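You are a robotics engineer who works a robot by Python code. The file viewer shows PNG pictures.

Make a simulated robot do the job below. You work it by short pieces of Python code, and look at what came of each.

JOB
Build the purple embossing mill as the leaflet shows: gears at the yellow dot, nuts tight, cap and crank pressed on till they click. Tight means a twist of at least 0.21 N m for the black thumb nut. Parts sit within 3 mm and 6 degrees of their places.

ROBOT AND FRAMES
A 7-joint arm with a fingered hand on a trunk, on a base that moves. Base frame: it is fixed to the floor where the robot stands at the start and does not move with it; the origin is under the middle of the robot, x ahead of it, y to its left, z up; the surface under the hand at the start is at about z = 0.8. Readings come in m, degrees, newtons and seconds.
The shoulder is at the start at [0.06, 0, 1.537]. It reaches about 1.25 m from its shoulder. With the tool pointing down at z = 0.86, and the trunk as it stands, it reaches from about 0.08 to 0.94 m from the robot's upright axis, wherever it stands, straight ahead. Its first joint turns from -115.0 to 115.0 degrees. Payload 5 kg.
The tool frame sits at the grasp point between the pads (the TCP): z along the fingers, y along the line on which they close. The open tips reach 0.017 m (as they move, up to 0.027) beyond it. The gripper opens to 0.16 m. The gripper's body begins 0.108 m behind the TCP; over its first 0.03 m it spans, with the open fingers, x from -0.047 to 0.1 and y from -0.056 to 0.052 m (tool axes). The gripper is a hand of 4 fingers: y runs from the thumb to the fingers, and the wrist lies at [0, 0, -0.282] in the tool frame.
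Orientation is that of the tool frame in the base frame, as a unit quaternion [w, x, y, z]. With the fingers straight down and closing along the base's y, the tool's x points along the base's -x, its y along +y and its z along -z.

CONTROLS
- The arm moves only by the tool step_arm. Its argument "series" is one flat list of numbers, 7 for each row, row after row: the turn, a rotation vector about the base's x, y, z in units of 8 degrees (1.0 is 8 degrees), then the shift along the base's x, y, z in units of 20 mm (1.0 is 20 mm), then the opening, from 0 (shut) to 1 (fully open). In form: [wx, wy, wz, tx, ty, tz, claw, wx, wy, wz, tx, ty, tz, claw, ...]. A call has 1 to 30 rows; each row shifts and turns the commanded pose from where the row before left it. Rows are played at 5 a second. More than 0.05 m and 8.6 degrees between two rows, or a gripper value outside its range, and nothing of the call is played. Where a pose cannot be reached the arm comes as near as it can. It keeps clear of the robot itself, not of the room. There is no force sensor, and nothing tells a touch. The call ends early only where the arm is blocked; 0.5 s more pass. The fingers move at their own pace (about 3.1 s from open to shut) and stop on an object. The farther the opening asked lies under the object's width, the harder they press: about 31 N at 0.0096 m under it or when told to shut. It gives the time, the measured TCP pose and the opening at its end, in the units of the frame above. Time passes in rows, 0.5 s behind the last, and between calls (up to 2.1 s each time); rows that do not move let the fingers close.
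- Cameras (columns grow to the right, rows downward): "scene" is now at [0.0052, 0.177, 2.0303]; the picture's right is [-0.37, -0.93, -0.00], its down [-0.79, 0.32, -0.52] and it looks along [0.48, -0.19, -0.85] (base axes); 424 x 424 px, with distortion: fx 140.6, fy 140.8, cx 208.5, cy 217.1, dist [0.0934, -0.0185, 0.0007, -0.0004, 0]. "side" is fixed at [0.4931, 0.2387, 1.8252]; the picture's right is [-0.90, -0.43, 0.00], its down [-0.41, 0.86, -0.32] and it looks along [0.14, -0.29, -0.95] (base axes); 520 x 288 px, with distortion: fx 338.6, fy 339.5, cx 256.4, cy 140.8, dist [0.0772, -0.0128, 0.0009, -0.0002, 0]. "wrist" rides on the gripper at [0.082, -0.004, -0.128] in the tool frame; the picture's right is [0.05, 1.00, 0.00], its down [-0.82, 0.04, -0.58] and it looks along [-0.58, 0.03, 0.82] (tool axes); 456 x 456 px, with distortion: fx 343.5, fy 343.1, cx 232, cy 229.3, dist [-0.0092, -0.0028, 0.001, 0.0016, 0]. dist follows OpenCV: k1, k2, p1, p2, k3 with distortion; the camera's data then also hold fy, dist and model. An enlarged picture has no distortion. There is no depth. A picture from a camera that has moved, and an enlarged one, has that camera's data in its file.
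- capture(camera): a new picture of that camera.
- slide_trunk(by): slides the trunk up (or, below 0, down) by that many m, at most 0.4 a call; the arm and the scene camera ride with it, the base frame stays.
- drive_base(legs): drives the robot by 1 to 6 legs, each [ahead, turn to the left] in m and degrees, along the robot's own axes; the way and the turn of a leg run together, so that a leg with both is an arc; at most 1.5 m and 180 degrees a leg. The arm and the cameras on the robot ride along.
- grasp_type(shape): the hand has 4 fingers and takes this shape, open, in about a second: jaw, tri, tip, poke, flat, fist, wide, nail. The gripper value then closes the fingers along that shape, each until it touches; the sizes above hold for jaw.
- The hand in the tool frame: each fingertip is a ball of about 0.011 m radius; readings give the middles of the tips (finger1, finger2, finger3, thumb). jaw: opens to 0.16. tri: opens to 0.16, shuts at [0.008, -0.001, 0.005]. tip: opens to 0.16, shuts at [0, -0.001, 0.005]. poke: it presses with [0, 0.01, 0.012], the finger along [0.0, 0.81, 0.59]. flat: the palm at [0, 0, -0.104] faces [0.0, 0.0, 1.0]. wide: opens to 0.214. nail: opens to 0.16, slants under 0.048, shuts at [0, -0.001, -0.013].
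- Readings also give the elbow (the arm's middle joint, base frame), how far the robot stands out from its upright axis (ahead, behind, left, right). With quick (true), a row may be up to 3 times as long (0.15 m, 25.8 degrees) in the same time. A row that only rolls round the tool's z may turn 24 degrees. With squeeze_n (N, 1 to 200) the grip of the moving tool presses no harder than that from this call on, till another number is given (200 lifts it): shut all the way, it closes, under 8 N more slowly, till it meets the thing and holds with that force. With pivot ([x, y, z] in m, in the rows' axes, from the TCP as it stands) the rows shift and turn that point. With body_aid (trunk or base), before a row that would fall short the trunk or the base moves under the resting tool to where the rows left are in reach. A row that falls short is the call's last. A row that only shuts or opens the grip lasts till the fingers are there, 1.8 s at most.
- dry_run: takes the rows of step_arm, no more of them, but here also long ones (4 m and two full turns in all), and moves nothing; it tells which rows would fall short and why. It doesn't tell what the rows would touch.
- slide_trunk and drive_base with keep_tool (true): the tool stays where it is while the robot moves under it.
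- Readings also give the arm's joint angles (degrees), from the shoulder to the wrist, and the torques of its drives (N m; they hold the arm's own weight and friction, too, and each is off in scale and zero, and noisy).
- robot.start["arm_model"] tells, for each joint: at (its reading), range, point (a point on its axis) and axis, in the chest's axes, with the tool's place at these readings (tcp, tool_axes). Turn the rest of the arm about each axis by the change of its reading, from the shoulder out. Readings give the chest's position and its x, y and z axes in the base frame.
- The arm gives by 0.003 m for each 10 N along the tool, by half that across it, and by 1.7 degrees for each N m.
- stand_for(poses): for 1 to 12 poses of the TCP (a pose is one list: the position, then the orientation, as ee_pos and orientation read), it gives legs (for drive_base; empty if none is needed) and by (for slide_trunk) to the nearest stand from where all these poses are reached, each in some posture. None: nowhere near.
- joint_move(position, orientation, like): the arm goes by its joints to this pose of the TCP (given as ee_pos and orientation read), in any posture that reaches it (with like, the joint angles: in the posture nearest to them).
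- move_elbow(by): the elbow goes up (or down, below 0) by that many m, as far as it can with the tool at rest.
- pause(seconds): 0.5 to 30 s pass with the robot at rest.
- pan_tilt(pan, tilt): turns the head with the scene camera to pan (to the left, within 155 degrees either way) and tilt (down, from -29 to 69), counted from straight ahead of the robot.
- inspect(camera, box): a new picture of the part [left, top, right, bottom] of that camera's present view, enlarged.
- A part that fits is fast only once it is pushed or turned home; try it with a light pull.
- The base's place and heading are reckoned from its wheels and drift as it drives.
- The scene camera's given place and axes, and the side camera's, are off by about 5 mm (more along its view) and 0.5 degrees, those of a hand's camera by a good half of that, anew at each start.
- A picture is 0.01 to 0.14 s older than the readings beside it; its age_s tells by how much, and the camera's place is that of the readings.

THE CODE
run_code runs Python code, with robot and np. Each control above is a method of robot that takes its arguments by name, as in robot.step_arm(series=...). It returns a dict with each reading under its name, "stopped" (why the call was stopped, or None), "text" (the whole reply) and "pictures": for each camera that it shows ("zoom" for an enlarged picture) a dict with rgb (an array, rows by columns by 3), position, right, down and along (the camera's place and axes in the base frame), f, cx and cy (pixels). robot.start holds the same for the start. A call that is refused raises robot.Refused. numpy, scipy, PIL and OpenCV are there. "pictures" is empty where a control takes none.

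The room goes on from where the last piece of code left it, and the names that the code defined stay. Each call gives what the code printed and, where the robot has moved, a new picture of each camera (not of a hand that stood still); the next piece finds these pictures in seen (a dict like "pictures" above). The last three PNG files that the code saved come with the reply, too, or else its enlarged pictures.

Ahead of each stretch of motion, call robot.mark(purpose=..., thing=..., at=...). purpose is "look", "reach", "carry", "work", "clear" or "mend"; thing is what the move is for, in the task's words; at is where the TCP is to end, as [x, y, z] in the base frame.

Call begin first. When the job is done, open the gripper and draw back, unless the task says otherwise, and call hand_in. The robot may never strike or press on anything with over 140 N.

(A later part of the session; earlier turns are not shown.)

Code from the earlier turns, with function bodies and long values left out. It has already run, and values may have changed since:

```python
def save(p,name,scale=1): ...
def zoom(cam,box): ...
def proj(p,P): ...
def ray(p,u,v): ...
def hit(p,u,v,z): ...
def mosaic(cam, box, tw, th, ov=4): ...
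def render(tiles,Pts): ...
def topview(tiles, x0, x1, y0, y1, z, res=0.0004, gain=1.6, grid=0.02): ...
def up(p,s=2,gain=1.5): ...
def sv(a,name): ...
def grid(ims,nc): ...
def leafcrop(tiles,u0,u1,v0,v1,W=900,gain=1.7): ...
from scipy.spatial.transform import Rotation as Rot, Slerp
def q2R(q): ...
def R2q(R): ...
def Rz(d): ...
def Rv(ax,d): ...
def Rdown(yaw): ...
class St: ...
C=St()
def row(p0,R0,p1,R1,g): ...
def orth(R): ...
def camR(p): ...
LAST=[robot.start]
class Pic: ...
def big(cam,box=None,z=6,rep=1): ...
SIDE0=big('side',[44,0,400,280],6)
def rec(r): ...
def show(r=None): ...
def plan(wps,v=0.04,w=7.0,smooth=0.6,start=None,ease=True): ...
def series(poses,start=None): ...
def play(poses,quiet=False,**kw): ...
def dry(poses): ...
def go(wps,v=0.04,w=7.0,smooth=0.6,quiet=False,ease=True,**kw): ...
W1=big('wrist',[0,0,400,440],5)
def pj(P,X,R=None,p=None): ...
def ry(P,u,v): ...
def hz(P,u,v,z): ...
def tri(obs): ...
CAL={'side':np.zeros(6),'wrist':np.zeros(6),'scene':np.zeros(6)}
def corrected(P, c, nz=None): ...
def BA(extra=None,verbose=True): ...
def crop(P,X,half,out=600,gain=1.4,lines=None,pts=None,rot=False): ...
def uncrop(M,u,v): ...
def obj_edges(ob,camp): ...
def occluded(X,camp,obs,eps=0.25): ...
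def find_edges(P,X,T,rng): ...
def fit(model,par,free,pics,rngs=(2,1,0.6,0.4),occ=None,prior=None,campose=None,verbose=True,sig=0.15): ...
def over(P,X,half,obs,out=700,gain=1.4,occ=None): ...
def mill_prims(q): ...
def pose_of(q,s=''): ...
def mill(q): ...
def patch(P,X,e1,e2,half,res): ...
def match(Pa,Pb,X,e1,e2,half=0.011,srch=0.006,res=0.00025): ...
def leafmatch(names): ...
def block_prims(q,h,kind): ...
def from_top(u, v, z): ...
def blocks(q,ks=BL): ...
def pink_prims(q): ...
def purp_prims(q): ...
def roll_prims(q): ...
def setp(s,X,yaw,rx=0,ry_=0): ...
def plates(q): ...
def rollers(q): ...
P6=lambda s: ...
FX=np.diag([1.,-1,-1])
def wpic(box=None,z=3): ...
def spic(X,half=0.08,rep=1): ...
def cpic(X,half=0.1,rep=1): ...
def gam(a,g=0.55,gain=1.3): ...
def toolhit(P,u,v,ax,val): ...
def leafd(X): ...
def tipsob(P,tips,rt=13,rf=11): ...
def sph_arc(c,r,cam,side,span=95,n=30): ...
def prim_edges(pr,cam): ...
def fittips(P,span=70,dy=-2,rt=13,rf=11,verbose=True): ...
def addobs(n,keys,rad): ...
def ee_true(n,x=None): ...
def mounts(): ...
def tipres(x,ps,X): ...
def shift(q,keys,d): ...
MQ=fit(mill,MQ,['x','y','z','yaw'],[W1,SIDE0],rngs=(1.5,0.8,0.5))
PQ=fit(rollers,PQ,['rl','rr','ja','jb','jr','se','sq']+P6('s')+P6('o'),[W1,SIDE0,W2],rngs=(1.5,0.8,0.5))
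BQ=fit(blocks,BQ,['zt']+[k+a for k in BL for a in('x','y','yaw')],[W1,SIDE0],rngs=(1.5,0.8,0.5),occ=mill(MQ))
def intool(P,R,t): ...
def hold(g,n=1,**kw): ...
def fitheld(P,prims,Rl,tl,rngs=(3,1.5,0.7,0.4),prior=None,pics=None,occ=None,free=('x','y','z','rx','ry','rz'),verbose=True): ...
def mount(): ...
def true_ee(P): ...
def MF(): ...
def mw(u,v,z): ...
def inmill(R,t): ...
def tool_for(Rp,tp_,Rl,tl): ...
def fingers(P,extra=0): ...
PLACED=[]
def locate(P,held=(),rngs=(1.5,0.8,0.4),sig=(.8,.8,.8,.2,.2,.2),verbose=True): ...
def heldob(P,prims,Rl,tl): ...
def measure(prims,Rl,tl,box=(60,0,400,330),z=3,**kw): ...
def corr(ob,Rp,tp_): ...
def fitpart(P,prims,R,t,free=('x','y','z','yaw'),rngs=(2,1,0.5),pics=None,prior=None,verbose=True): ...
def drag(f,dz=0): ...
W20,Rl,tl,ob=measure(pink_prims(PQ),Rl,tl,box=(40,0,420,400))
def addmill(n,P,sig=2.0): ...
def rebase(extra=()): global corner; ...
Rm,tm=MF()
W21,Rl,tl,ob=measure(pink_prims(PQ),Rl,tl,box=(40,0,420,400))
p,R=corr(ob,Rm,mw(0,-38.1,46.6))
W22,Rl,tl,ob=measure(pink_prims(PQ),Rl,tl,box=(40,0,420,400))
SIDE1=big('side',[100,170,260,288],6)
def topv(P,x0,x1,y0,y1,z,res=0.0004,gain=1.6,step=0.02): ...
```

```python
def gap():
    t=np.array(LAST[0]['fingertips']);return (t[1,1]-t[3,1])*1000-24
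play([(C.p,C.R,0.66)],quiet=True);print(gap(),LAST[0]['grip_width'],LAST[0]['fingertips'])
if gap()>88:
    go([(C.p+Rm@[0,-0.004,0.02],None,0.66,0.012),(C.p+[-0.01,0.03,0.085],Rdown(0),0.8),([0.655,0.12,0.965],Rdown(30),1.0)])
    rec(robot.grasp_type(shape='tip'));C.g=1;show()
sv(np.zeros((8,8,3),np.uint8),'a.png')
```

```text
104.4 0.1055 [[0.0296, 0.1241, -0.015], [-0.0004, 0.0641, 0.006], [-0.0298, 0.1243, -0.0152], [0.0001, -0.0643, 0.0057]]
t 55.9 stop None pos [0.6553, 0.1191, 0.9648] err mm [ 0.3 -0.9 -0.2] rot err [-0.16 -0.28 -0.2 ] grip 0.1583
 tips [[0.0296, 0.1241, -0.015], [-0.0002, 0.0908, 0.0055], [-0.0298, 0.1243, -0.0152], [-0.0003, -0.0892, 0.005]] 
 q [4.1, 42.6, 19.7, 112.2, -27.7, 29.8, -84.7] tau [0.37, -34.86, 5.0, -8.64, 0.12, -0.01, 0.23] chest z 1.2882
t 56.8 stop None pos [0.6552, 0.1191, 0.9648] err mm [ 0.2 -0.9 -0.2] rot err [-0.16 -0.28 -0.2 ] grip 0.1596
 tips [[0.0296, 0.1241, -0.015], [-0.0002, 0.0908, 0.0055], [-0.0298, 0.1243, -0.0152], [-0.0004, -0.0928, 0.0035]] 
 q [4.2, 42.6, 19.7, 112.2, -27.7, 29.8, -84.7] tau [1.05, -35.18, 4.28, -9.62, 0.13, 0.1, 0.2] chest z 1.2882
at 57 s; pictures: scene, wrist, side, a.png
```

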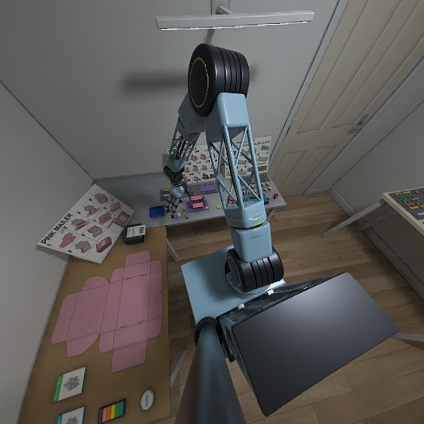

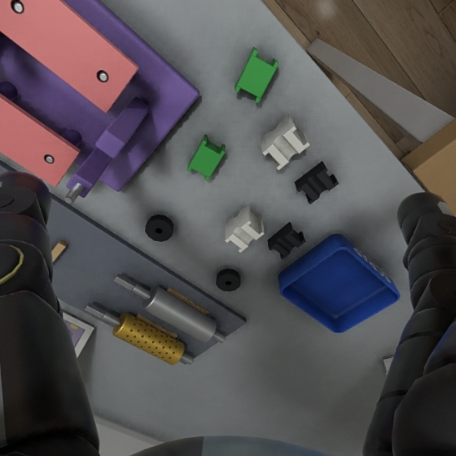

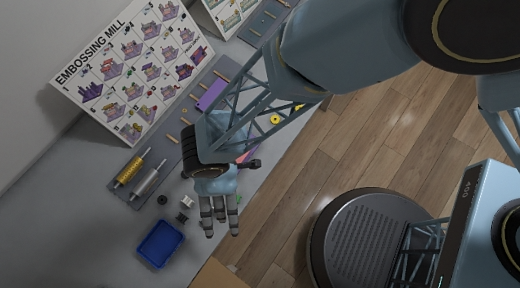

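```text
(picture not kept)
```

```python
def bpose(k): return Rz(BQ[k+'yaw']),np.array([BQ[k+'x'],BQ[k+'y'],BQ['zt']])/1000
def bprims(k): return block_prims(BQ,BQ['h'+k[0]],k[0])
Rk,tk=bpose('k2');Rg=Rdown(BQ['k2yaw']+180);pg=tk+[0,0,0.0205]-Rg@[0,0,0]
robot.mark(purpose='reach',thing='first black block',at=[float(x) for x in pg])
ps=plan([(pg+[-0.003,-0.02,0.105],Rg,0.40),(pg+[0,0,0.065],Rg,0.25,0.02),(pg+[0,0,0.035],Rg,0.225,0.01)],v=0.02,w=5)
dry(ps);play(ps,squeeze_n=8)
W23=wpic([0,0,456,400],3);eR,ee=true_ee(W23)
ob=fitpart(W23,bprims('k'),Rk,tk)
print(ee,ob[0][1]-tk)
sv(gam(over(W23,ee+[0,0,-0.005],0.075,ob,1000,1.3)),'a.png')
```

```text
17 rows: every row is in reach
t 60.7 stop None pos [0.6668, 0.2229, 0.8534] err mm [-0.5 -1.1 -0.4] rot err [ 0.09  0.07 -0.13] grip 0.0376
 tips [[0.0299, 0.1234, -0.0124], [-0.0001, 0.0282, 0.0057], [-0.0298, 0.1243, -0.0152], [-0.0001, -0.0309, 0.0043]] 
 q [-1.9, 57.3, 23.8, 103.2, -43.9, 29.1, -110.4] tau [0.16, -39.43, 6.45, -7.89, 0.0, -0.02, 0.21] chest z 1.2862
x=666.63(0.02) y=224.92(0.08) z=798.35(0.16) yaw=0.06(0.07)
  wrist n=195 med=0.02mm
[0.66654966 0.22383106 0.85245238] [-0.00068335  0.0009505   0.00008026]
at 61 s; pictures: scene, wrist, side, a.png
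```

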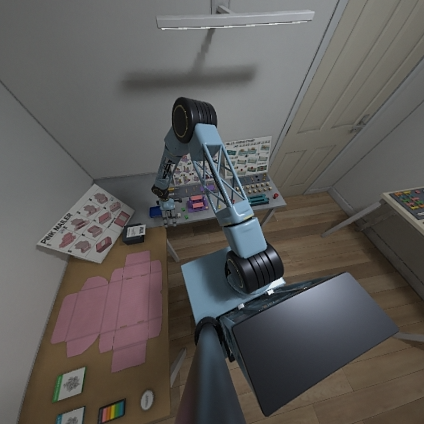

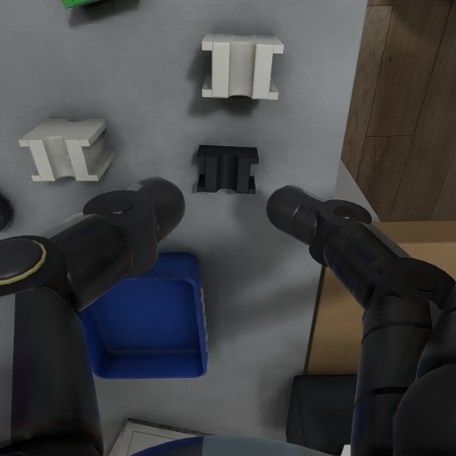

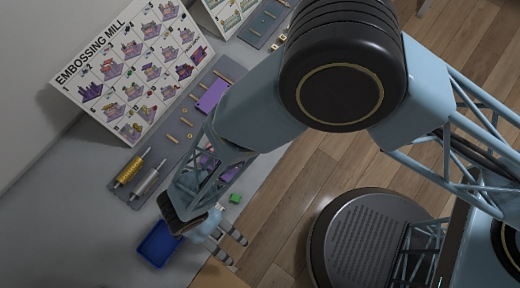

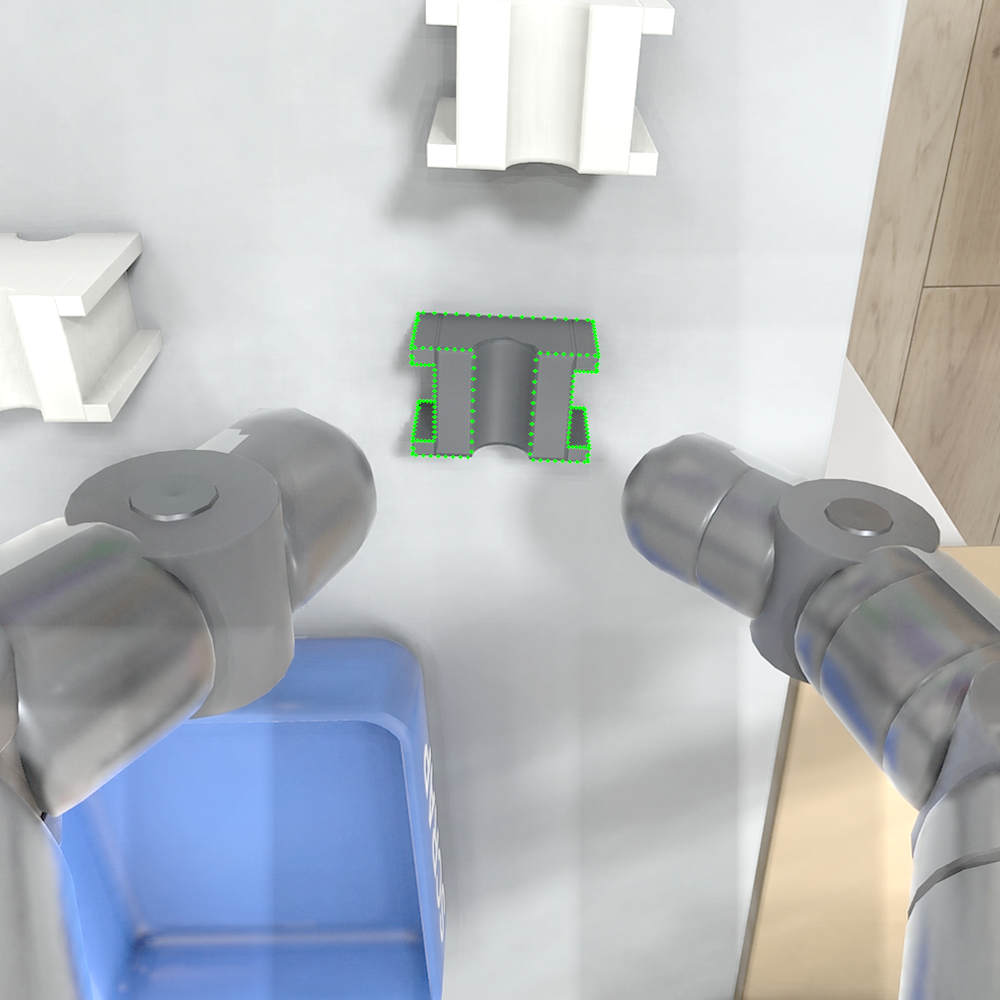

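```python
M_=crop.M
def th(P,u,v,ax,val):
    eR,ee=true_ee(P);o=eR.T@(P.p-ee);d=eR.T@ry(P,u,v);return np.round((o+(val/1000-o[ax])/d[ax]*d)*1000,1)
print('thumb DIP',th(W23,*uncrop(M_,174,497),0,15),th(W23,*uncrop(M_,66,515),0,14),'finger DIP',th(W23,*uncrop(M_,859,515),0,13),th(W23,*uncrop(M_,940,540),0,12))
s=seen['wrist'];f=lambda u,v:(np.array([(u-s['cx'])/s['f'],(v-s['cy'])/s['fy']])*W23.f+[W23.cx,W23.cy])
print('thumb PIP',th(W23,*f(10,262),0,15.5),'finger PIP',th(W23,*f(420,273),0,13))
for z in(0.7983,0.83,0.86):print(z,'box corner',hz(W23,*f(293,375),z),hz(W23,*f(287,445),z))
print('tray rim',tri([(W23,f(204,276)),(SIDE1,pj(SIDE1,[0.86-386*.0004,0.5-548*.0004,0.7983])[0])]))
def reach(ob,local,tool,R,P,g,steps=(0.012,),v=0.012,vl=0.006):
    eR,ee=true_ee(P);p=ob[0][1]+ob[0][0]@np.array(local)/1000-R@np.array(tool)/1000+(C.p-ee)
    go([(p+[0,0,steps[0]],R,g),(p,R,g,vl)],v=v)
    return p
reach(ob,[0,0,15.7],[0,-0.3,5],Rg,W23,0.225)
W24=wpic([100,120,350,280],3);eR,ee=true_ee(W24)
ob=fitpart(W24,bprims('k'),*ob[0][:2])
def tipsin(P,ob):
    eR,ee=true_ee(P);t=np.array(P.rd['fingertips'])
    print('tips in part frame',[np.round(ob[0][0].T@(ee+eR@t[i]-ob[0][1])*1000,1) for i in(1,3)])
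tipsin(W24,ob)
sv(gam(W24.rgb),'a.png')
```

```text
thumb DIP [ 15.  -39.2 -22.1] [ 14.  -50.9 -25.5] finger DIP [ 13.   45.5 -16.2] [ 12.   55.1 -19.7]
thumb PIP [ 15.5 -60.3 -55. ] finger PIP [ 13.   59.4 -50.3]
0.7983 box corner [0.64970526 0.44607328 0.7983    ] [0.67029212 0.58982566 0.7983    ]
0.83 box corner [0.6495289  0.39348184 0.83      ] [0.66653184 0.51220877 0.83      ]
0.86 box corner [0.64936199 0.34371077 0.86      ] [0.66297322 0.4387543  0.86      ]
tray rim [0.69555436 0.27983954 0.82943596]
t 62.0 stop None pos [0.6666, 0.2258, 0.8195] err mm [-0.5  0.7 -0.9] rot err [ 0.18  0.14 -0.13] grip 0.0376
 tips [[0.0299, 0.1234, -0.0124], [0.0009, 0.0291, 0.0055], [-0.0298, 0.1243, -0.0152], [-0.0001, -0.0309, 0.0043]] 
 q [-3.4, 60.4, 22.0, 101.8, -45.2, 27.0, -109.1] tau [-0.31, -41.72, 5.14, -6.97, 0.01, 0.04, 0.06] chest z 1.2862
x=667.51(0.02) y=223.69(0.07) z=798.49(0.13) yaw=-0.12(0.08)
  wrist n=192 med=0.02mm
tips in part frame [array([  0.3, -29.6,  14.9]), array([-0.5, 30.4, 16. ])]
at 62 s; pictures: scene, wrist, side, a.png
```

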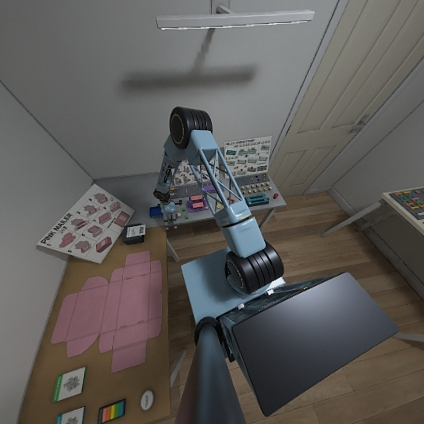

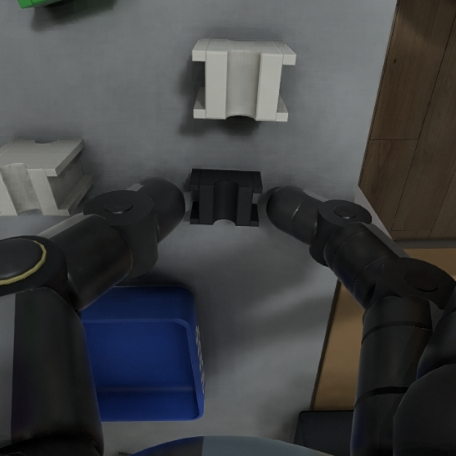

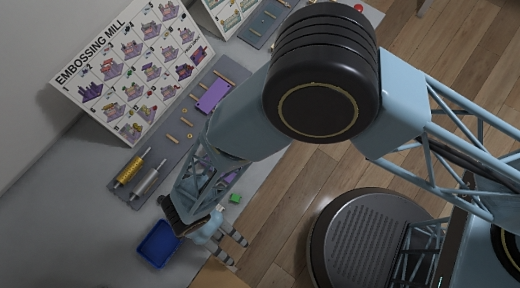

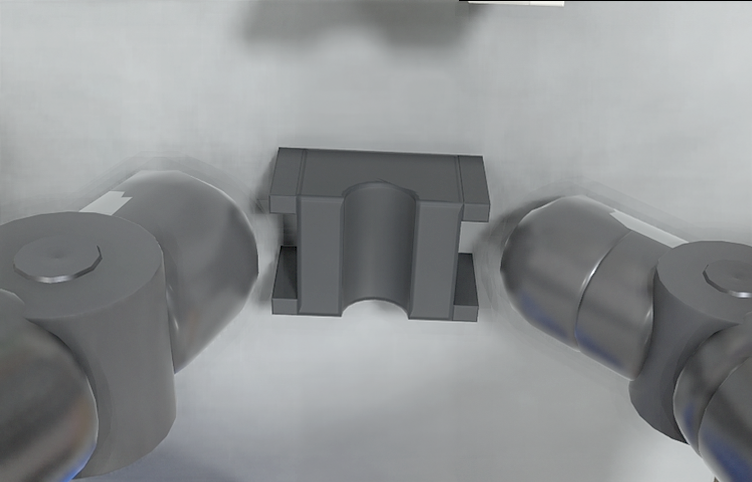

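```python
s2=seen['wrist'];f2=lambda u,v:(np.array([(u-s2['cx'])/s2['f'],(v-s2['cy'])/s2['fy']])*W24.f+[W24.cx,W24.cy])
print(tri([(W23,f(293,375)),(W24,f2(300,411))]))
SCb=cpic([0.62,0.42,0.82],0.2)
sv(topv(SCb,0.42,0.80,0.22,0.62,0.7983,0.0006,1.8,0.04),'a.png')
hold(0.13,2,squeeze_n=8)
```

```text
[0.6496821  0.44773753 0.79729614]
t 63.8 stop None pos [0.6665, 0.2258, 0.8195] err mm [-0.6  0.7 -0.9] rot err [ 0.09  0.07 -0.13] grip 0.0258
 tips [[0.0299, 0.1038, -0.0002], [-0.0005, 0.02, 0.005], [-0.0302, 0.1043, 0.0007], [0.0004, -0.0243, 0.0028]] 
 q [-3.4, 60.4, 21.9, 101.8, -45.2, 27.0, -109.1] tau [0.22, -40.44, 6.08, -7.39, 0.09, 0.15, 0.19] chest z 1.2862
at 64 s; pictures: scene, wrist, side, a.png
```

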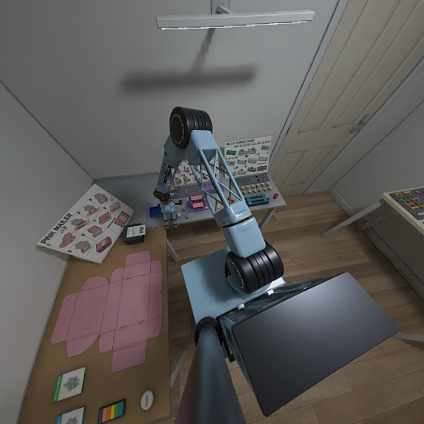

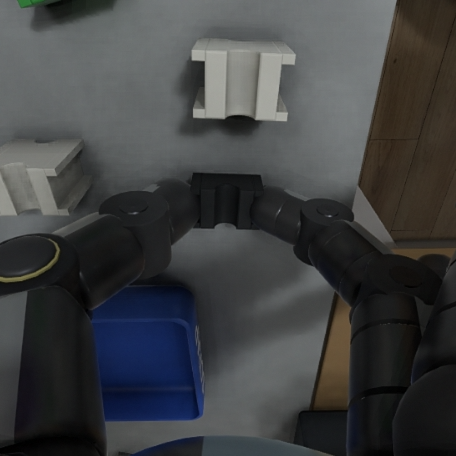

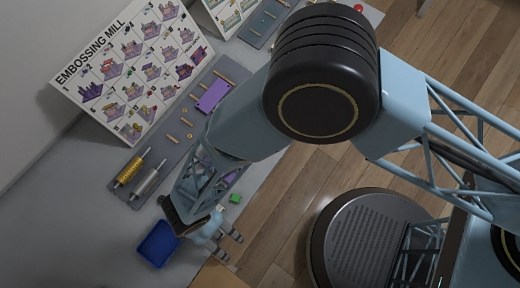

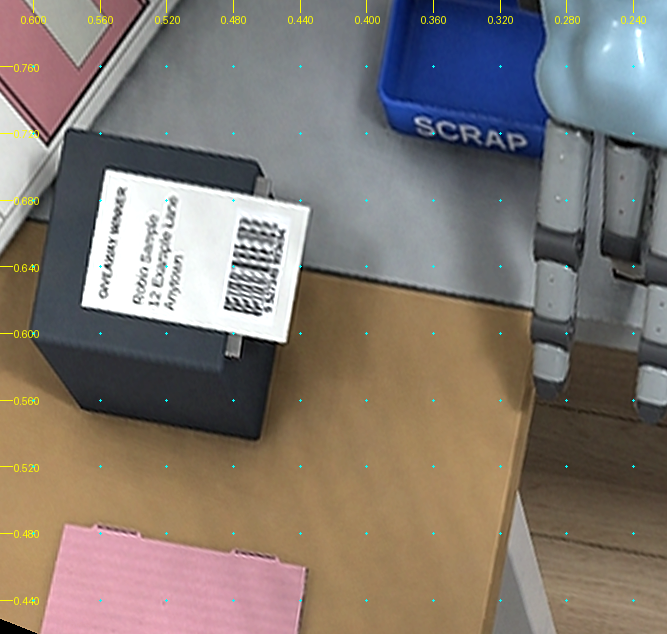

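```python
S=np.array([0.642,0.255,BQ['zt']/1000])
robot.mark(purpose='carry',thing='first black block (to free ground, to grip it by its faces)',at=[0.642,0.255,0.82])
R1=Rdown(85);d=S-ob[0][1];d[2]=0;p1=C.p+d
go([(C.p+[0,0,0.012]+0.15*d,None,0.13,0.008),(p1+[0,0,0.012]-0.1*d,R1,0.13,0.015),(p1+[0,0,-0.0003],R1,0.13,0.006)])
W25=wpic([100,120,350,280],3);eR,ee=true_ee(W25)
ob=fitpart(W25,bprims('k'),Rz(-95),S,free=('x','y','z','yaw','rx','ry'));tipsin(W25,ob)
sv(gam(over(W25,S+[0,0,0.01],0.035,ob,600)),'a.png')
```

```text
t 65.6 stop None pos [0.6416, 0.2567, 0.8198] err mm [ 0.   0.3 -0.3] rot err [ 0.16 -0.01 -0.11] grip 0.0252
 tips [[0.0306, 0.0941, 0.0043], [-0.0005, 0.02, 0.005], [-0.0302, 0.0949, 0.0055], [0.0004, -0.0243, 0.0028]] 
 q [-6.0, 60.1, 22.7, 103.7, -48.4, 26.4, -111.9] tau [1.56, -40.66, 7.12, -6.74, 0.16, -0.04, 0.09] chest z 1.2862
x=642.96(0.08) y=256.93(0.14) z=799.18(0.26) yaw=0.12(0.29) rx=0.67(0.38) ry=-0.29(0.27)
  wrist n=72 med=0.04mm
tips in part frame [array([  0.3, -20. ,  14.7]), array([ 1.5, 24.3, 16.4])]
at 66 s; pictures: scene, wrist, side, a.png
```

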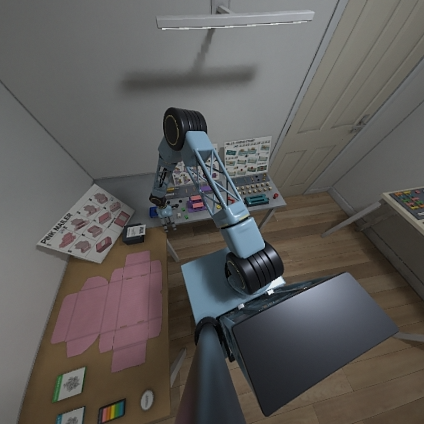

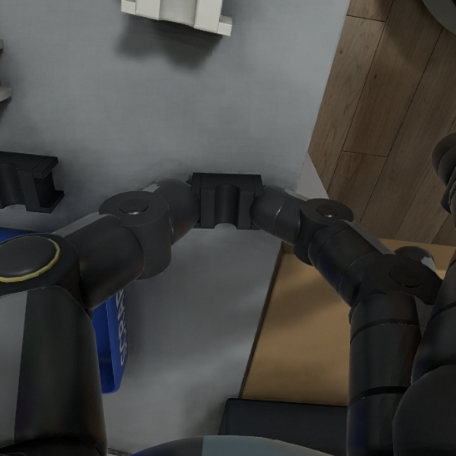

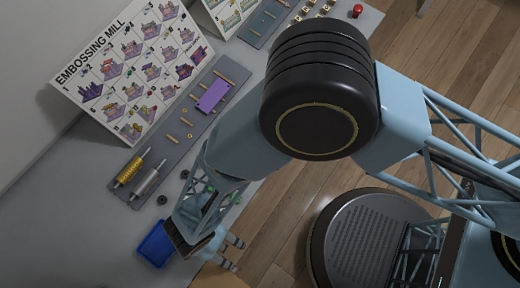

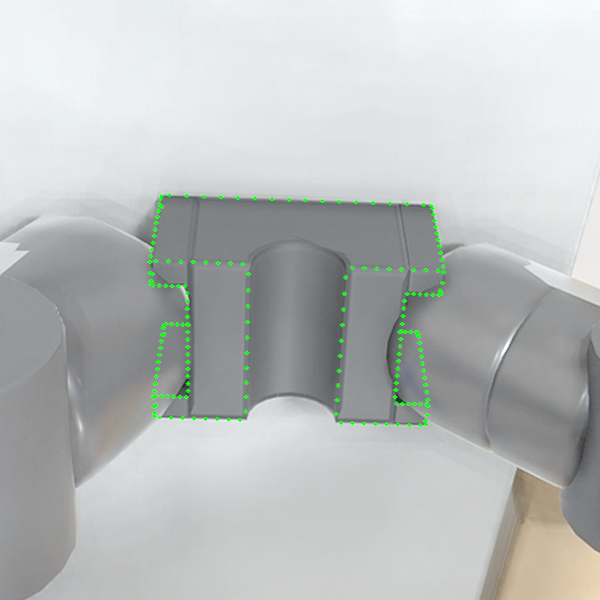

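```python
def release(g,mingap,tries=3):
    play([(C.p,C.R,g)],quiet=True)
    for i in range(tries):
        if gap()>mingap:return True
        play([(C.p,C.R,g)],quiet=True)
    print('gap',gap());return gap()>mingap
robot.mark(purpose='clear',thing='first black block',at=[0.642,0.256,0.85])
assert release(0.26,33)
Rk,tk=Rz(-94.9),np.array([0.6425,0.2565,BQ['zt']/1000]);Rg=Rdown(-5)
robot.mark(purpose='reach',thing='first black block',at=[0.642,0.256,0.819])
p0=C.p.copy()
go([(p0+[0,0,0.026],None,0.26,0.012),(p0+[0,0,0.032],Rdown(40),0.24),(p0+[0,0,0.026],Rg,0.20)],w=8)
W26=wpic([100,100,350,280],3)
ob=fitpart(W26,bprims('k'),Rk,tk,rngs=(3,1.5,0.5));tipsin(W26,ob)
sv(gam(over(W26,tk+[0,0,0.01],0.045,ob,500)),'a.png')
```

```text
t 70.9 stop None pos [0.6414, 0.2565, 0.8451] err mm [-0.2  0.1 -1. ] rot err [-0.01 -0.23 -0.27] grip 0.033
 tips [[0.0302, 0.1235, -0.0133], [0.0, 0.0274, 0.0053], [-0.0297, 0.1242, -0.0143], [-0.0002, -0.0287, 0.0039]] 
 q [-18.5, 54.6, 6.7, 104.8, -15.2, 21.3, -48.1] tau [0.72, -40.77, 1.5, -7.17, 0.06, 0.05, 0.2] chest z 1.2862
x=643.31(0.10) y=255.47(0.02) z=798.13(0.19) yaw=-0.18(0.07)
  wrist n=189 med=0.05mm
tips in part frame [array([-28.2,  -0.7,  41. ]), array([27.9, -0.7, 42.2])]
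at 71 s; pictures: scene, wrist, side, a.png
```

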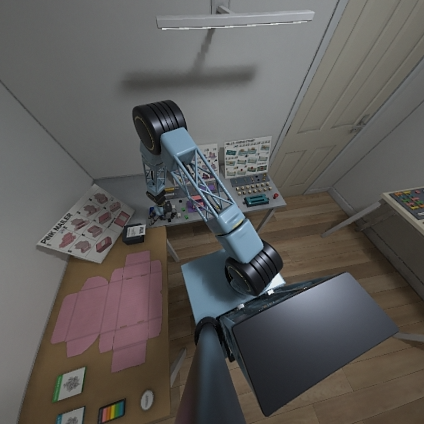

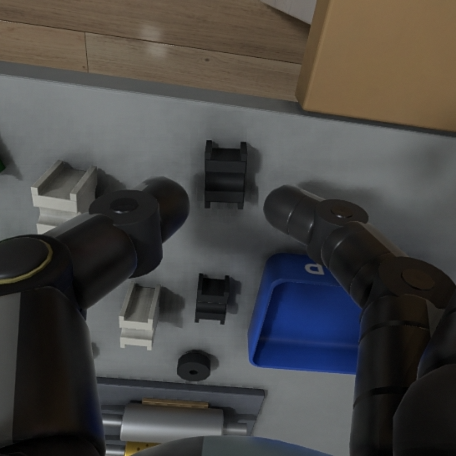

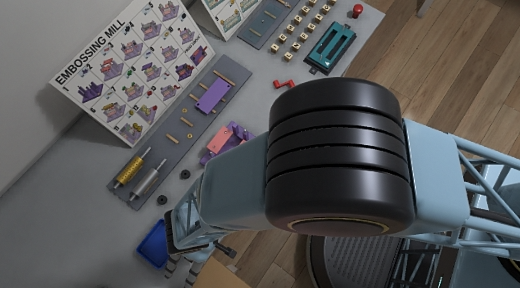

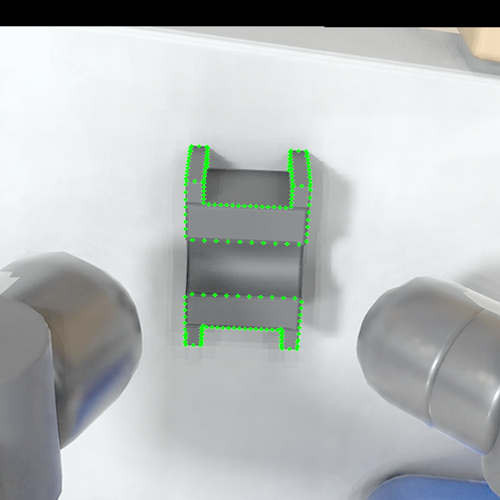

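```python
Rg=Rdown(-5.1)
reach(ob,[0,0,14.3],[0,0.2,4.7],Rg,W26,0.20)
hold(0.0,1,squeeze_n=10)
robot.mark(purpose='carry',thing='first black block',at=[0.71,0.054,0.846])
go([(C.p+[0,0,0.01],None,0,0.006),(C.p+[0,0,0.05],None,0,0.02)])
W27=wpic([130,140,330,280],4)
Rl=Rg.T@ob[0][0];tl=np.array([0,0.2,19.])
Rl,tl,ob=fitheld(W27,bprims('k'),Rl,tl,occ=fingers(W27));tipsin(W27,ob)
print('tilt',np.degrees(np.arcsin(ob[0][0][2,:2])))
sv(gam(over(W27,ob[0][1]+[0,0,0.01],0.03,ob,600,occ=fingers(W27))),'a.png')
```

```text
t 72.2 stop None pos [0.6432, 0.2554, 0.8182] err mm [ 0.9  0.  -0.7] rot err [-0.01 -0.23  0.06] grip 0.033
 tips [[0.0302, 0.1235, -0.0133], [0.0, 0.0274, 0.0053], [-0.0297, 0.1242, -0.0143], [-0.0002, -0.0287, 0.0039]] 
 q [-18.8, 57.3, 6.1, 103.6, -15.7, 19.7, -47.9] tau [-0.3, -37.84, 2.42, -7.25, 0.03, -0.14, 0.27] chest z 1.2863
t 73.0 stop None pos [0.6433, 0.2534, 0.8179] err mm [ 1. -2. -1.] rot err [-0.23 -0.1  -0.06] grip 0.0197
 tips [[0.0302, 0.1235, -0.0133], [-0.0005, 0.0195, 0.0062], [-0.0297, 0.1242, -0.0143], [0.0004, -0.025, 0.0044]] 
 q [-19.0, 57.3, 6.0, 103.6, -15.7, 19.9, -47.8] tau [-1.79, -38.68, 3.22, -7.87, 0.19, -0.52, 0.19] chest z 1.2862
t 74.6 stop None pos [0.6418, 0.2553, 0.8666] err mm [-0.5 -0.1 -2.3] rot err [ 0.1  -0.23 -0.06] grip 0.0154
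 tips [[0.0294, 0.1059, 0.0004], [0.0002, 0.0161, 0.0065], [-0.0299, 0.0972, 0.0045], [0.0002, -0.0209, 0.0046]] 
 q [-17.8, 52.3, 7.4, 105.8, -15.4, 22.7, -48.3] tau [0.89, -40.0, 2.12, -9.1, 0.14, 0.09, 0.21] chest z 1.2862
x=0.39(0.13) y=-1.50(0.04) z=19.71(0.18) rx=1.62(0.18) ry=0.30(0.24) rz=-0.13(0.09)
  wrist n=156 med=0.05mm
  in tool: t [ 0.39 -1.5  19.71] rot [  1.04   1.51 -90.14]
tips in part frame [array([-17.2,   0.2,  13.7]), array([19.8,  0.1, 14.6])]
tilt [ 1.51811282 -0.07901822]
at 75 s; pictures: scene, wrist, side, a.png
```

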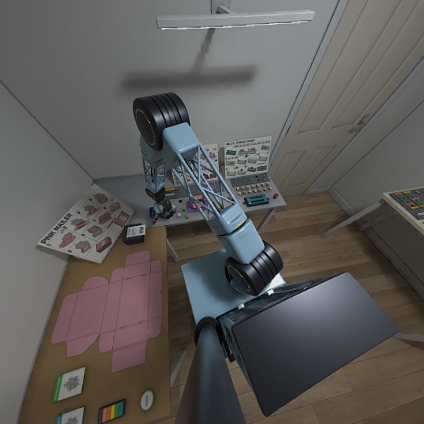

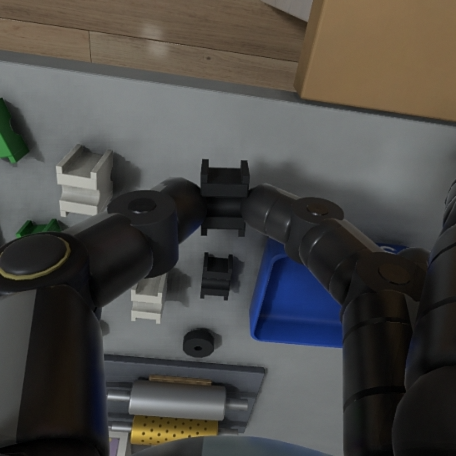

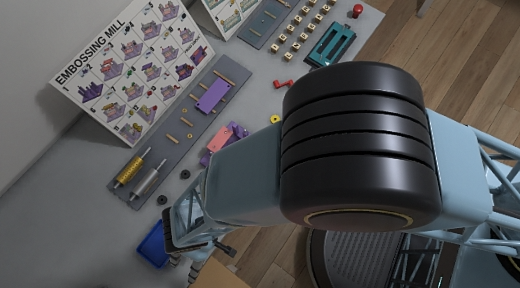

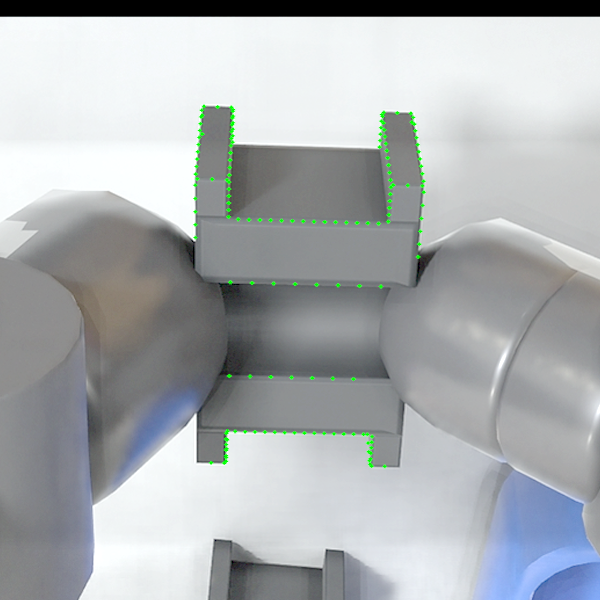

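```python
Rm,tm=MF()
pT,RT=tool_for(Rm,mw(-55.2,0,79),Rl,tl);print(pT)
ps=plan([(C.p+[0.005,-0.03,0.06],None,0),(pT+[-0.008,0.03,0.045],RT,0),(pT+[0,0,0.03],RT,0,0.02),(pT+[0,0,0.008],RT,0,0.01)],v=0.035)
dry(ps);play(ps)
MQ['pinr']=2.6
W28,Rl,tl,ob=measure(bprims('k'),Rl,tl,box=(0,0,400,330),z=4,rngs=(1.5,0.7,0.4))
sv(gam(over(W28,ob[0][1],0.05,ob+mill(MQ)+PLACED,900,1.2,occ=fingers(W28)),0.8),'a.png')
```

```text
[0.71031914 0.05510523 0.91087599]
13 rows: every row is in reach
t 77.4 stop None pos [0.7115, 0.0548, 0.9176] err mm [ 1.2 -0.3 -1.3] rot err [-0.01 -0.06 -0.09] grip 0.0149
 tips [[0.0305, 0.1073, -0.0015], [0.0002, 0.0161, 0.0065], [-0.0299, 0.0948, 0.0056], [0.0002, -0.0209, 0.0046]] 
 q [4.1, 48.5, 10.8, 104.7, -14.4, 27.3, -64.2] tau [0.38, -40.0, 2.63, -9.05, 0.14, -0.05, 0.19] chest z 1.2867
x=0.50(0.13) y=-1.49(0.04) z=19.77(0.19) rx=0.24(0.18) ry=1.29(0.24) rz=0.08(0.09)
  wrist n=154 med=0.05mm
  in tool: t [ 0.5  -1.49 19.77] rot [  0.21   2.71 -90.06]

  wrist n=330 med=0.14mm
  cam wrist [ 0.72 -0.28 -1.11  0.04  1.05 -0.54] +- [0.08 0.04 0.08 0.03 0.04 0.02]
PART in mill [-54.88   2.99  84.27] rot [-2.19 -0.36 -0.78]
at 77 s; pictures: scene, wrist, side, a.png
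```

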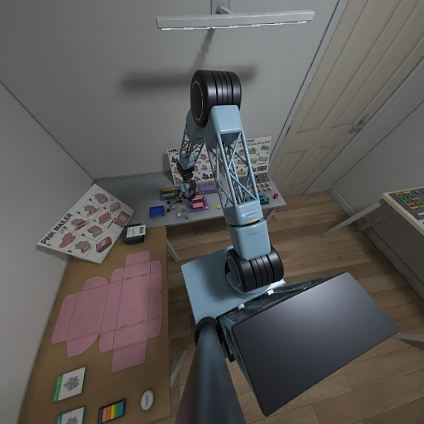

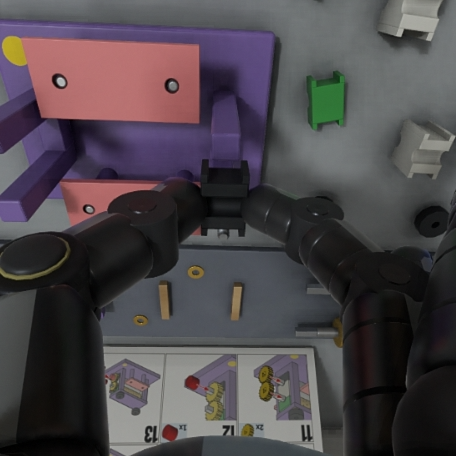

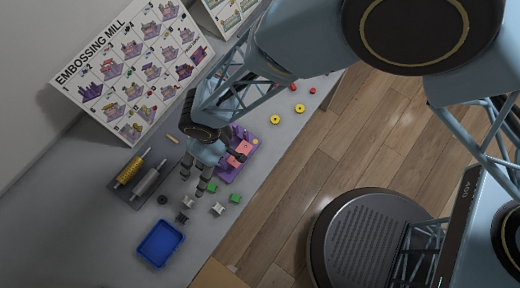

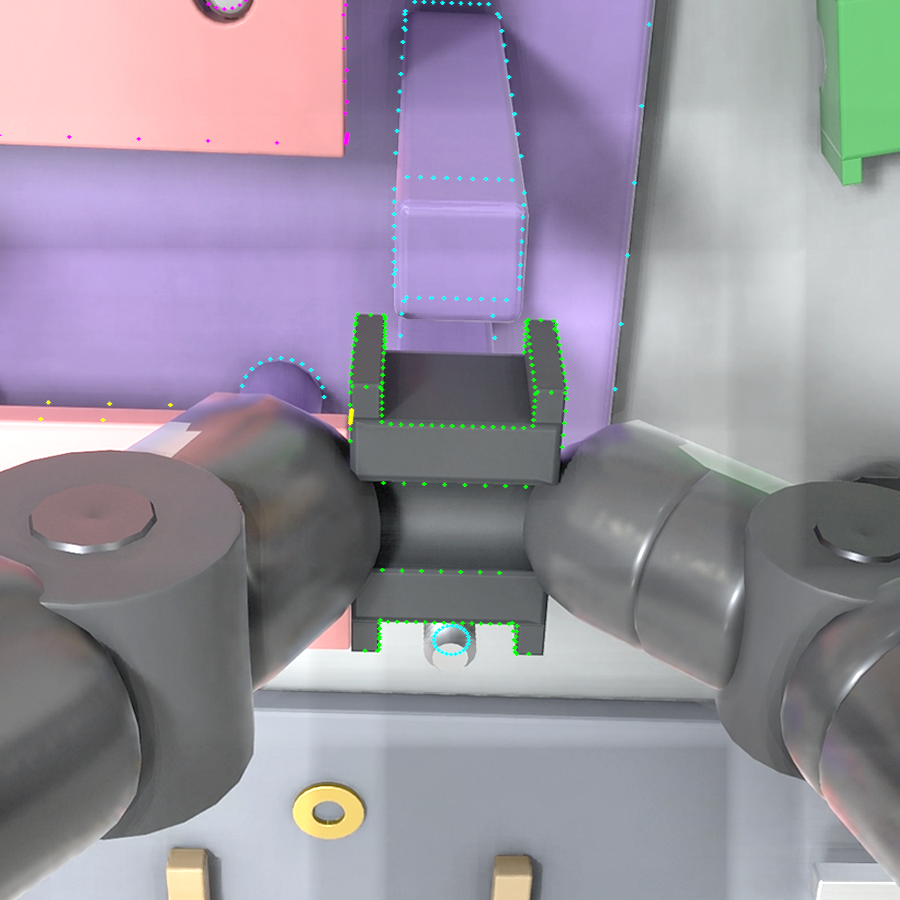

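```python
def score(P,obs,occ,tol=0.3):
    e=[obj_edges(o,P.p) for o in obs];X=np.vstack([a for a,b in e]);T=np.vstack([b for a,b in e])
    v=~occluded(X,P.p,obs+occ);X,T=X[v],T[v]
    m,n,ok,wt,pxmm,_=find_edges(P,X,T,0.8);d=((pj(P,X)-m)*n).sum(1)/pxmm
    return float((ok*wt*np.exp(-0.5*(d/tol)**2)).sum())
def locate(P,held=(),verbose=True,sig=(1.2,1.2,1.2,.25,.25,.25)):
    P.p,P.R=corrected(P,CAL['wrist']);p0,R0=P.p.copy(),P.R.copy()
    occ=fingers(P,1)+list(held);obs=mill(MQ)+PLACED;c=[]
    for a in np.arange(-3.2,3.3,.8):
        for b in np.arange(-3.2,3.3,.8):
            P.p=p0+(R0[:,0]*a+R0[:,1]*b)/1000;c.append((score(P,obs,occ,.5),a,b))
    c.sort(reverse=True);best=[]
    starts=[c[0]]+[k for k in c[1:12] if abs(k[1]-c[0][1])+abs(k[2]-c[0][2])>1.5][:2]
    for s,a,b in starts:
        P.p,P.R=p0+(R0[:,0]*a+R0[:,1]*b)/1000,R0.copy()
        fit(lambda q:obs,{},[],[P],rngs=(1.5,1,0.6,0.4),occ=occ,campose={P:np.array(sig)},verbose=False)
        best.append((score(P,obs,occ),P.p.copy(),P.R.copy()))
    best.sort(key=lambda b:-b[0]);P.p,P.R=best[0][1:]
    eR,ee=true_ee(P)
    if verbose:print('locate scores',[round(b[0]) for b in best],'TCP-read',np.round((ee-P.ee)*1000,2),'rot',np.round(Rot.from_matrix(P.R@R0.T).as_rotvec(degrees=True),2))
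ob=heldob(W28,bprims('k'),Rl,tl);locate(W28,ob);ob=heldob(W28,bprims('k'),Rl,tl);print(inmill(*ob[0][:2]))
sv(gam(over(W28,ob[0][1]+[0,-0.03,0],0.075,ob+mill(MQ)+PLACED,1000,1.2,occ=fingers(W28)),0.8)[:700],'a.png')
```

```text
locate scores [336, 336, 335] TCP-read [-0.14  0.07 -1.68] rot [-0.26  0.28 -0.07]
(array([-55.05703212,   0.92300015,  83.99191962]), array([-1.38409738, -0.53389219, -0.31240444]))
at 77 s; pictures: a.png
```

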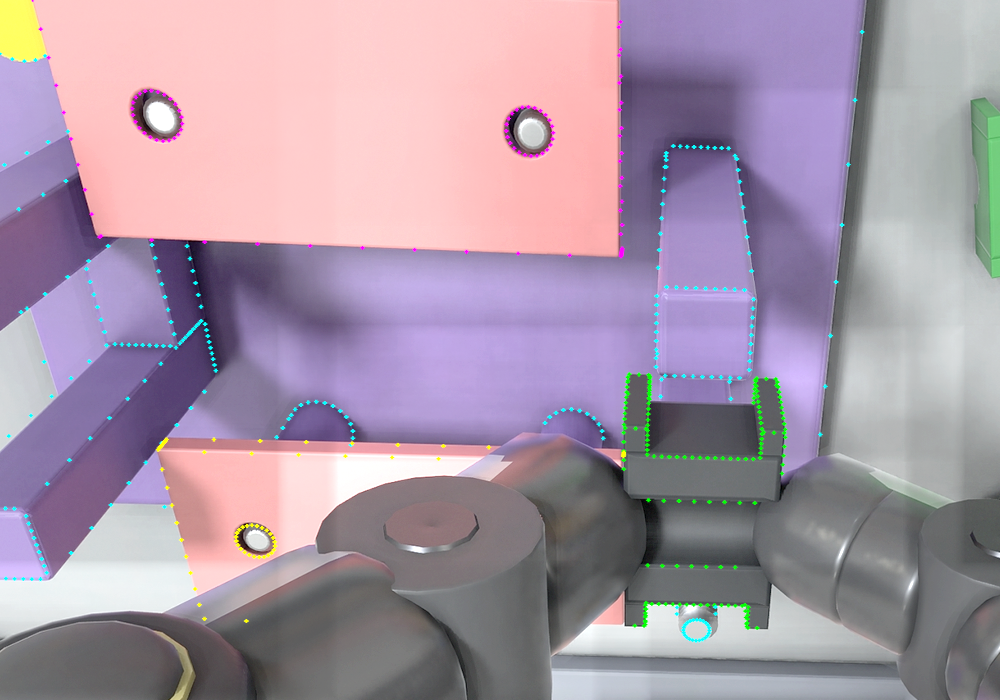

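```python
MQ0=dict(MQ)
for k in('f','n'):MQ.update({k+'u':0,k+'v':0,k+'w':0})
MQ['pz']=47.2
def plates_on(q):
    R,t=pose_of(q);return [(R@Rz(q[k+'w']),t+R@np.array([q[k+'u'],s*38.1+q[k+'v'],q['pz']])/1000,pink_prims(PQ)) for k,s in(('f',1),('n',-1))]
PLACED[:]=plates_on(MQ)
W22.held=heldob(W22,pink_prims(PQ),np.eye(3),np.zeros(3))
def occ_for(P):
    o=fingers(P,1) if P.cam=='wrist' else []
    return o+getattr(P,'held',[])
W28.held=ob
Rp2=Rot.from_rotvec([-8.04,9.99,-89.38],degrees=True).as_matrix()@FX
for P in(W20,W21):P.held=heldob(P,pink_prims(PQ),Rp2,np.array([-2.93,2.51,6.8]))+PLACED[:1]
W28.held=ob+PLACED
for P in(W1,SIDE0):P.held=[]
dims=['bu','bv','uu','uv','hu','hv','H','sill','pu','pv','ph','pr','pt','ptr','st','str','sr','du','dv','dr']
sg=np.array([1.5,1.5,1.5,.3,.3,.3])
MQ=fit(mill,MQ,dims,[W1,SIDE0,W20,W21,W28],rngs=(1.0,0.7,0.5),occ=occ_for,campose={P:sg for P in(W20,W21,W28)})
W28.held=ob
MQ=fit(plates_on,MQ,['nu','nv','nw','pz'],[W28],rngs=(1,0.5),occ=lambda P:occ_for(P)+mill(MQ),prior={'pz':.2})
PLACED[:]=plates_on(MQ)
ob=heldob(W28,bprims('k'),Rl,tl);locate(W28,ob);ob=heldob(W28,bprims('k'),Rl,tl);print(inmill(*ob[0][:2]))
p,R=corr(ob,Rm,mw(-MQ['uu'],0,MQ['H']+1.5))
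go([(p,R,0)],v=0.002,smooth=0)
W29,Rl,tl,ob=measure(bprims('k'),Rl,tl,box=(0,0,400,280),z=4,rngs=(1.5,0.7,0.4))
sv(gam(over(W29,ob[0][1]+Rm@[0,-0.008,0],0.028,ob+mill(MQ)+PLACED,800,1.2,occ=fingers(W29)),0.8),'a.png')
```

```text
bu=84.39(0.03) bv=59.42(0.02) uu=55.15(0.01) uv=19.25(0.01) hu=6.60(0.01) hv=6.44(0.01) H=79.76(0.03) sill=16.41(0.08) pu=28.12(0.01) pv=38.17(0.01) ph=42.65(0.05) pr=6.89(0.01) pt=47.43(0.04) ptr=2.23(0.01) st=98.33(0.04) str=1.94(0.02) sr=2.88(0.02) du=70.45(0.04) dv=-44.14(0.03) dr=8.11(0.02)
  wrist n=919 med=0.18mm | side n=963 med=0.23mm | wrist n=530 med=0.09mm | wrist n=432 med=0.07mm | wrist n=365 med=0.10mm
  cam wrist [ 0.41  0.05  0.68  0.01  0.43 -0.12] +- [0.06 0.04 0.06 0.02 0.04 0.02]
  cam wrist [ 0.23 -0.07  0.51  0.15  0.48 -0.08] +- [0.04 0.03 0.05 0.02 0.03 0.02]
  cam wrist [-0.76 -0.33  1.39  0.32 -0.15  0.14] +- [0.05 0.04 0.09 0.03 0.03 0.02]
nu=0.67(0.03) nv=-0.29(0.03) nw=-0.15(0.05) pz=47.13(0.07)
  wrist n=175 med=0.11mm
locate scores [416, 415, 415] TCP-read [-0.93 -0.26 -0.23] rot [0.08 0.12 0.08]
(array([-54.72066569,   0.22665401,  85.42814545]), array([-1.28487843, -0.17034473, -0.15436954]))
t 78.4 stop None pos [0.7092, 0.0571, 0.9134] err mm [-0.5  1.5 -1.3] rot err [ 0.06  0.08 -0.26] grip 0.0149
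 tips [[0.0305, 0.1073, -0.0015], [0.0002, 0.0161, 0.0065], [-0.0299, 0.0948, 0.0056], [0.0002, -0.0209, 0.0046]] 
 q [3.7, 48.5, 10.4, 105.7, -14.7, 25.1, -63.8] tau [1.32, -39.49, 2.08, -9.69, -0.07, -0.28, 0.17] chest z 1.2867
x=0.43(0.14) y=-1.46(0.04) z=19.90(0.19) rx=-0.09(0.18) ry=-0.13(0.26) rz=-0.01(0.09)
  wrist n=154 med=0.06mm
  in tool: t [ 0.43 -1.46 19.9 ] rot [  0.25   2.54 -90.08]
locate scores [390, 388, 388] TCP-read [-0.24 -0.65 -0.76] rot [0.08 0.2  0.05]
PART in mill [-56.47  -1.22  80.56] rot [-0.07  0.23 -0.08]
at 78 s; pictures: scene, wrist, side, a.png
```

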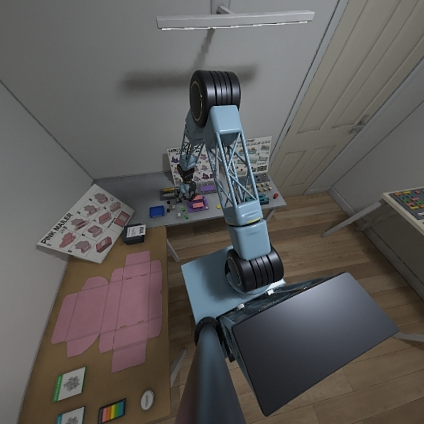

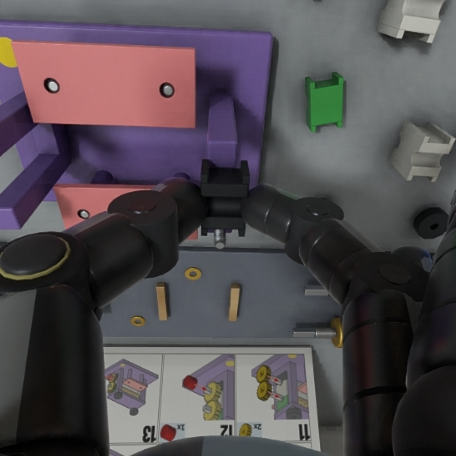

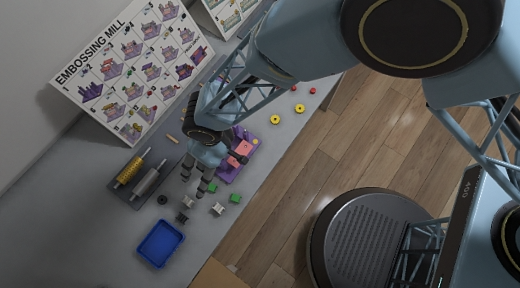

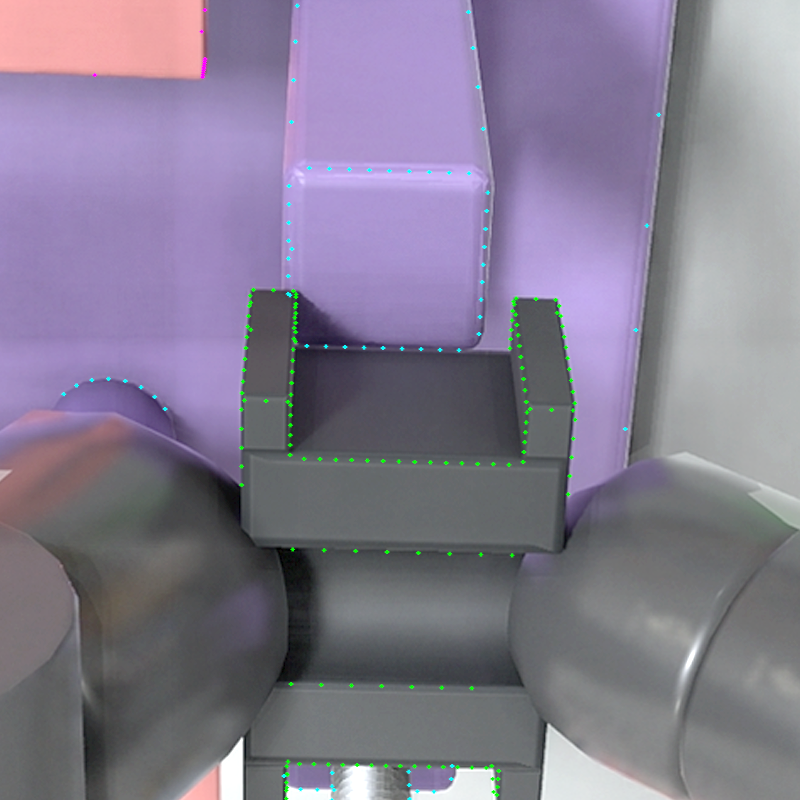

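```python
HIST=[]
def err_of(P):
    eR,ee=true_ee(P);e=Rm.T@(ee-C.p)*1000;HIST.append((Rm.T@(C.p-tm)*1000,e,LAST[0]['joint angles']));return np.round(e,2)
print(err_of(W29))
def nudge(du,dv,dz=0,n=1,R=None):
    d=Rm@np.array([du,dv,dz])/1000;p0=C.p.copy()
    return play([(p0+d*(i+1)/n,C.R if R is None else R,C.g) for i in range(n)],quiet=True)
nudge(0.9,0.9,0,2)
W30,Rl,tl,ob=measure(bprims('k'),Rl,tl,box=(0,0,342,228),z=4,rngs=(1.0,0.5));print(err_of(W30),LAST[0]['joint angles'],LAST[0]['ee_pos'])
sv(gam(over(W30,ob[0][1]+Rm@[0,-0.012,0],0.02,ob+mill(MQ)+PLACED,500,1.2,occ=fingers(W30)),0.8),'a.png')
```

```text
[-0.73 -0.86 -2.08]
x=0.40(0.15) y=-1.57(0.10) z=20.42(0.26) rx=0.24(0.19) ry=0.87(0.32) rz=0.25(0.35)
  wrist n=117 med=0.05mm
  in tool: t [ 0.4  -1.57 20.42] rot [ -0.25   3.41 -89.82]
locate scores [376, 373, 372] TCP-read [ 0.05 -0.45 -0.45] rot [0.15 0.1  0.14]
PART in mill [-54.46  -0.07  80.45] rot [-0.97  0.08 -0.3 ]
[ 0.31 -0.62 -1.66] [3.9, 48.6, 10.4, 105.6, -14.7, 25.2, -63.9] [0.7097, 0.0548, 0.9135]
at 79 s; pictures: scene, wrist, side, a.png
```

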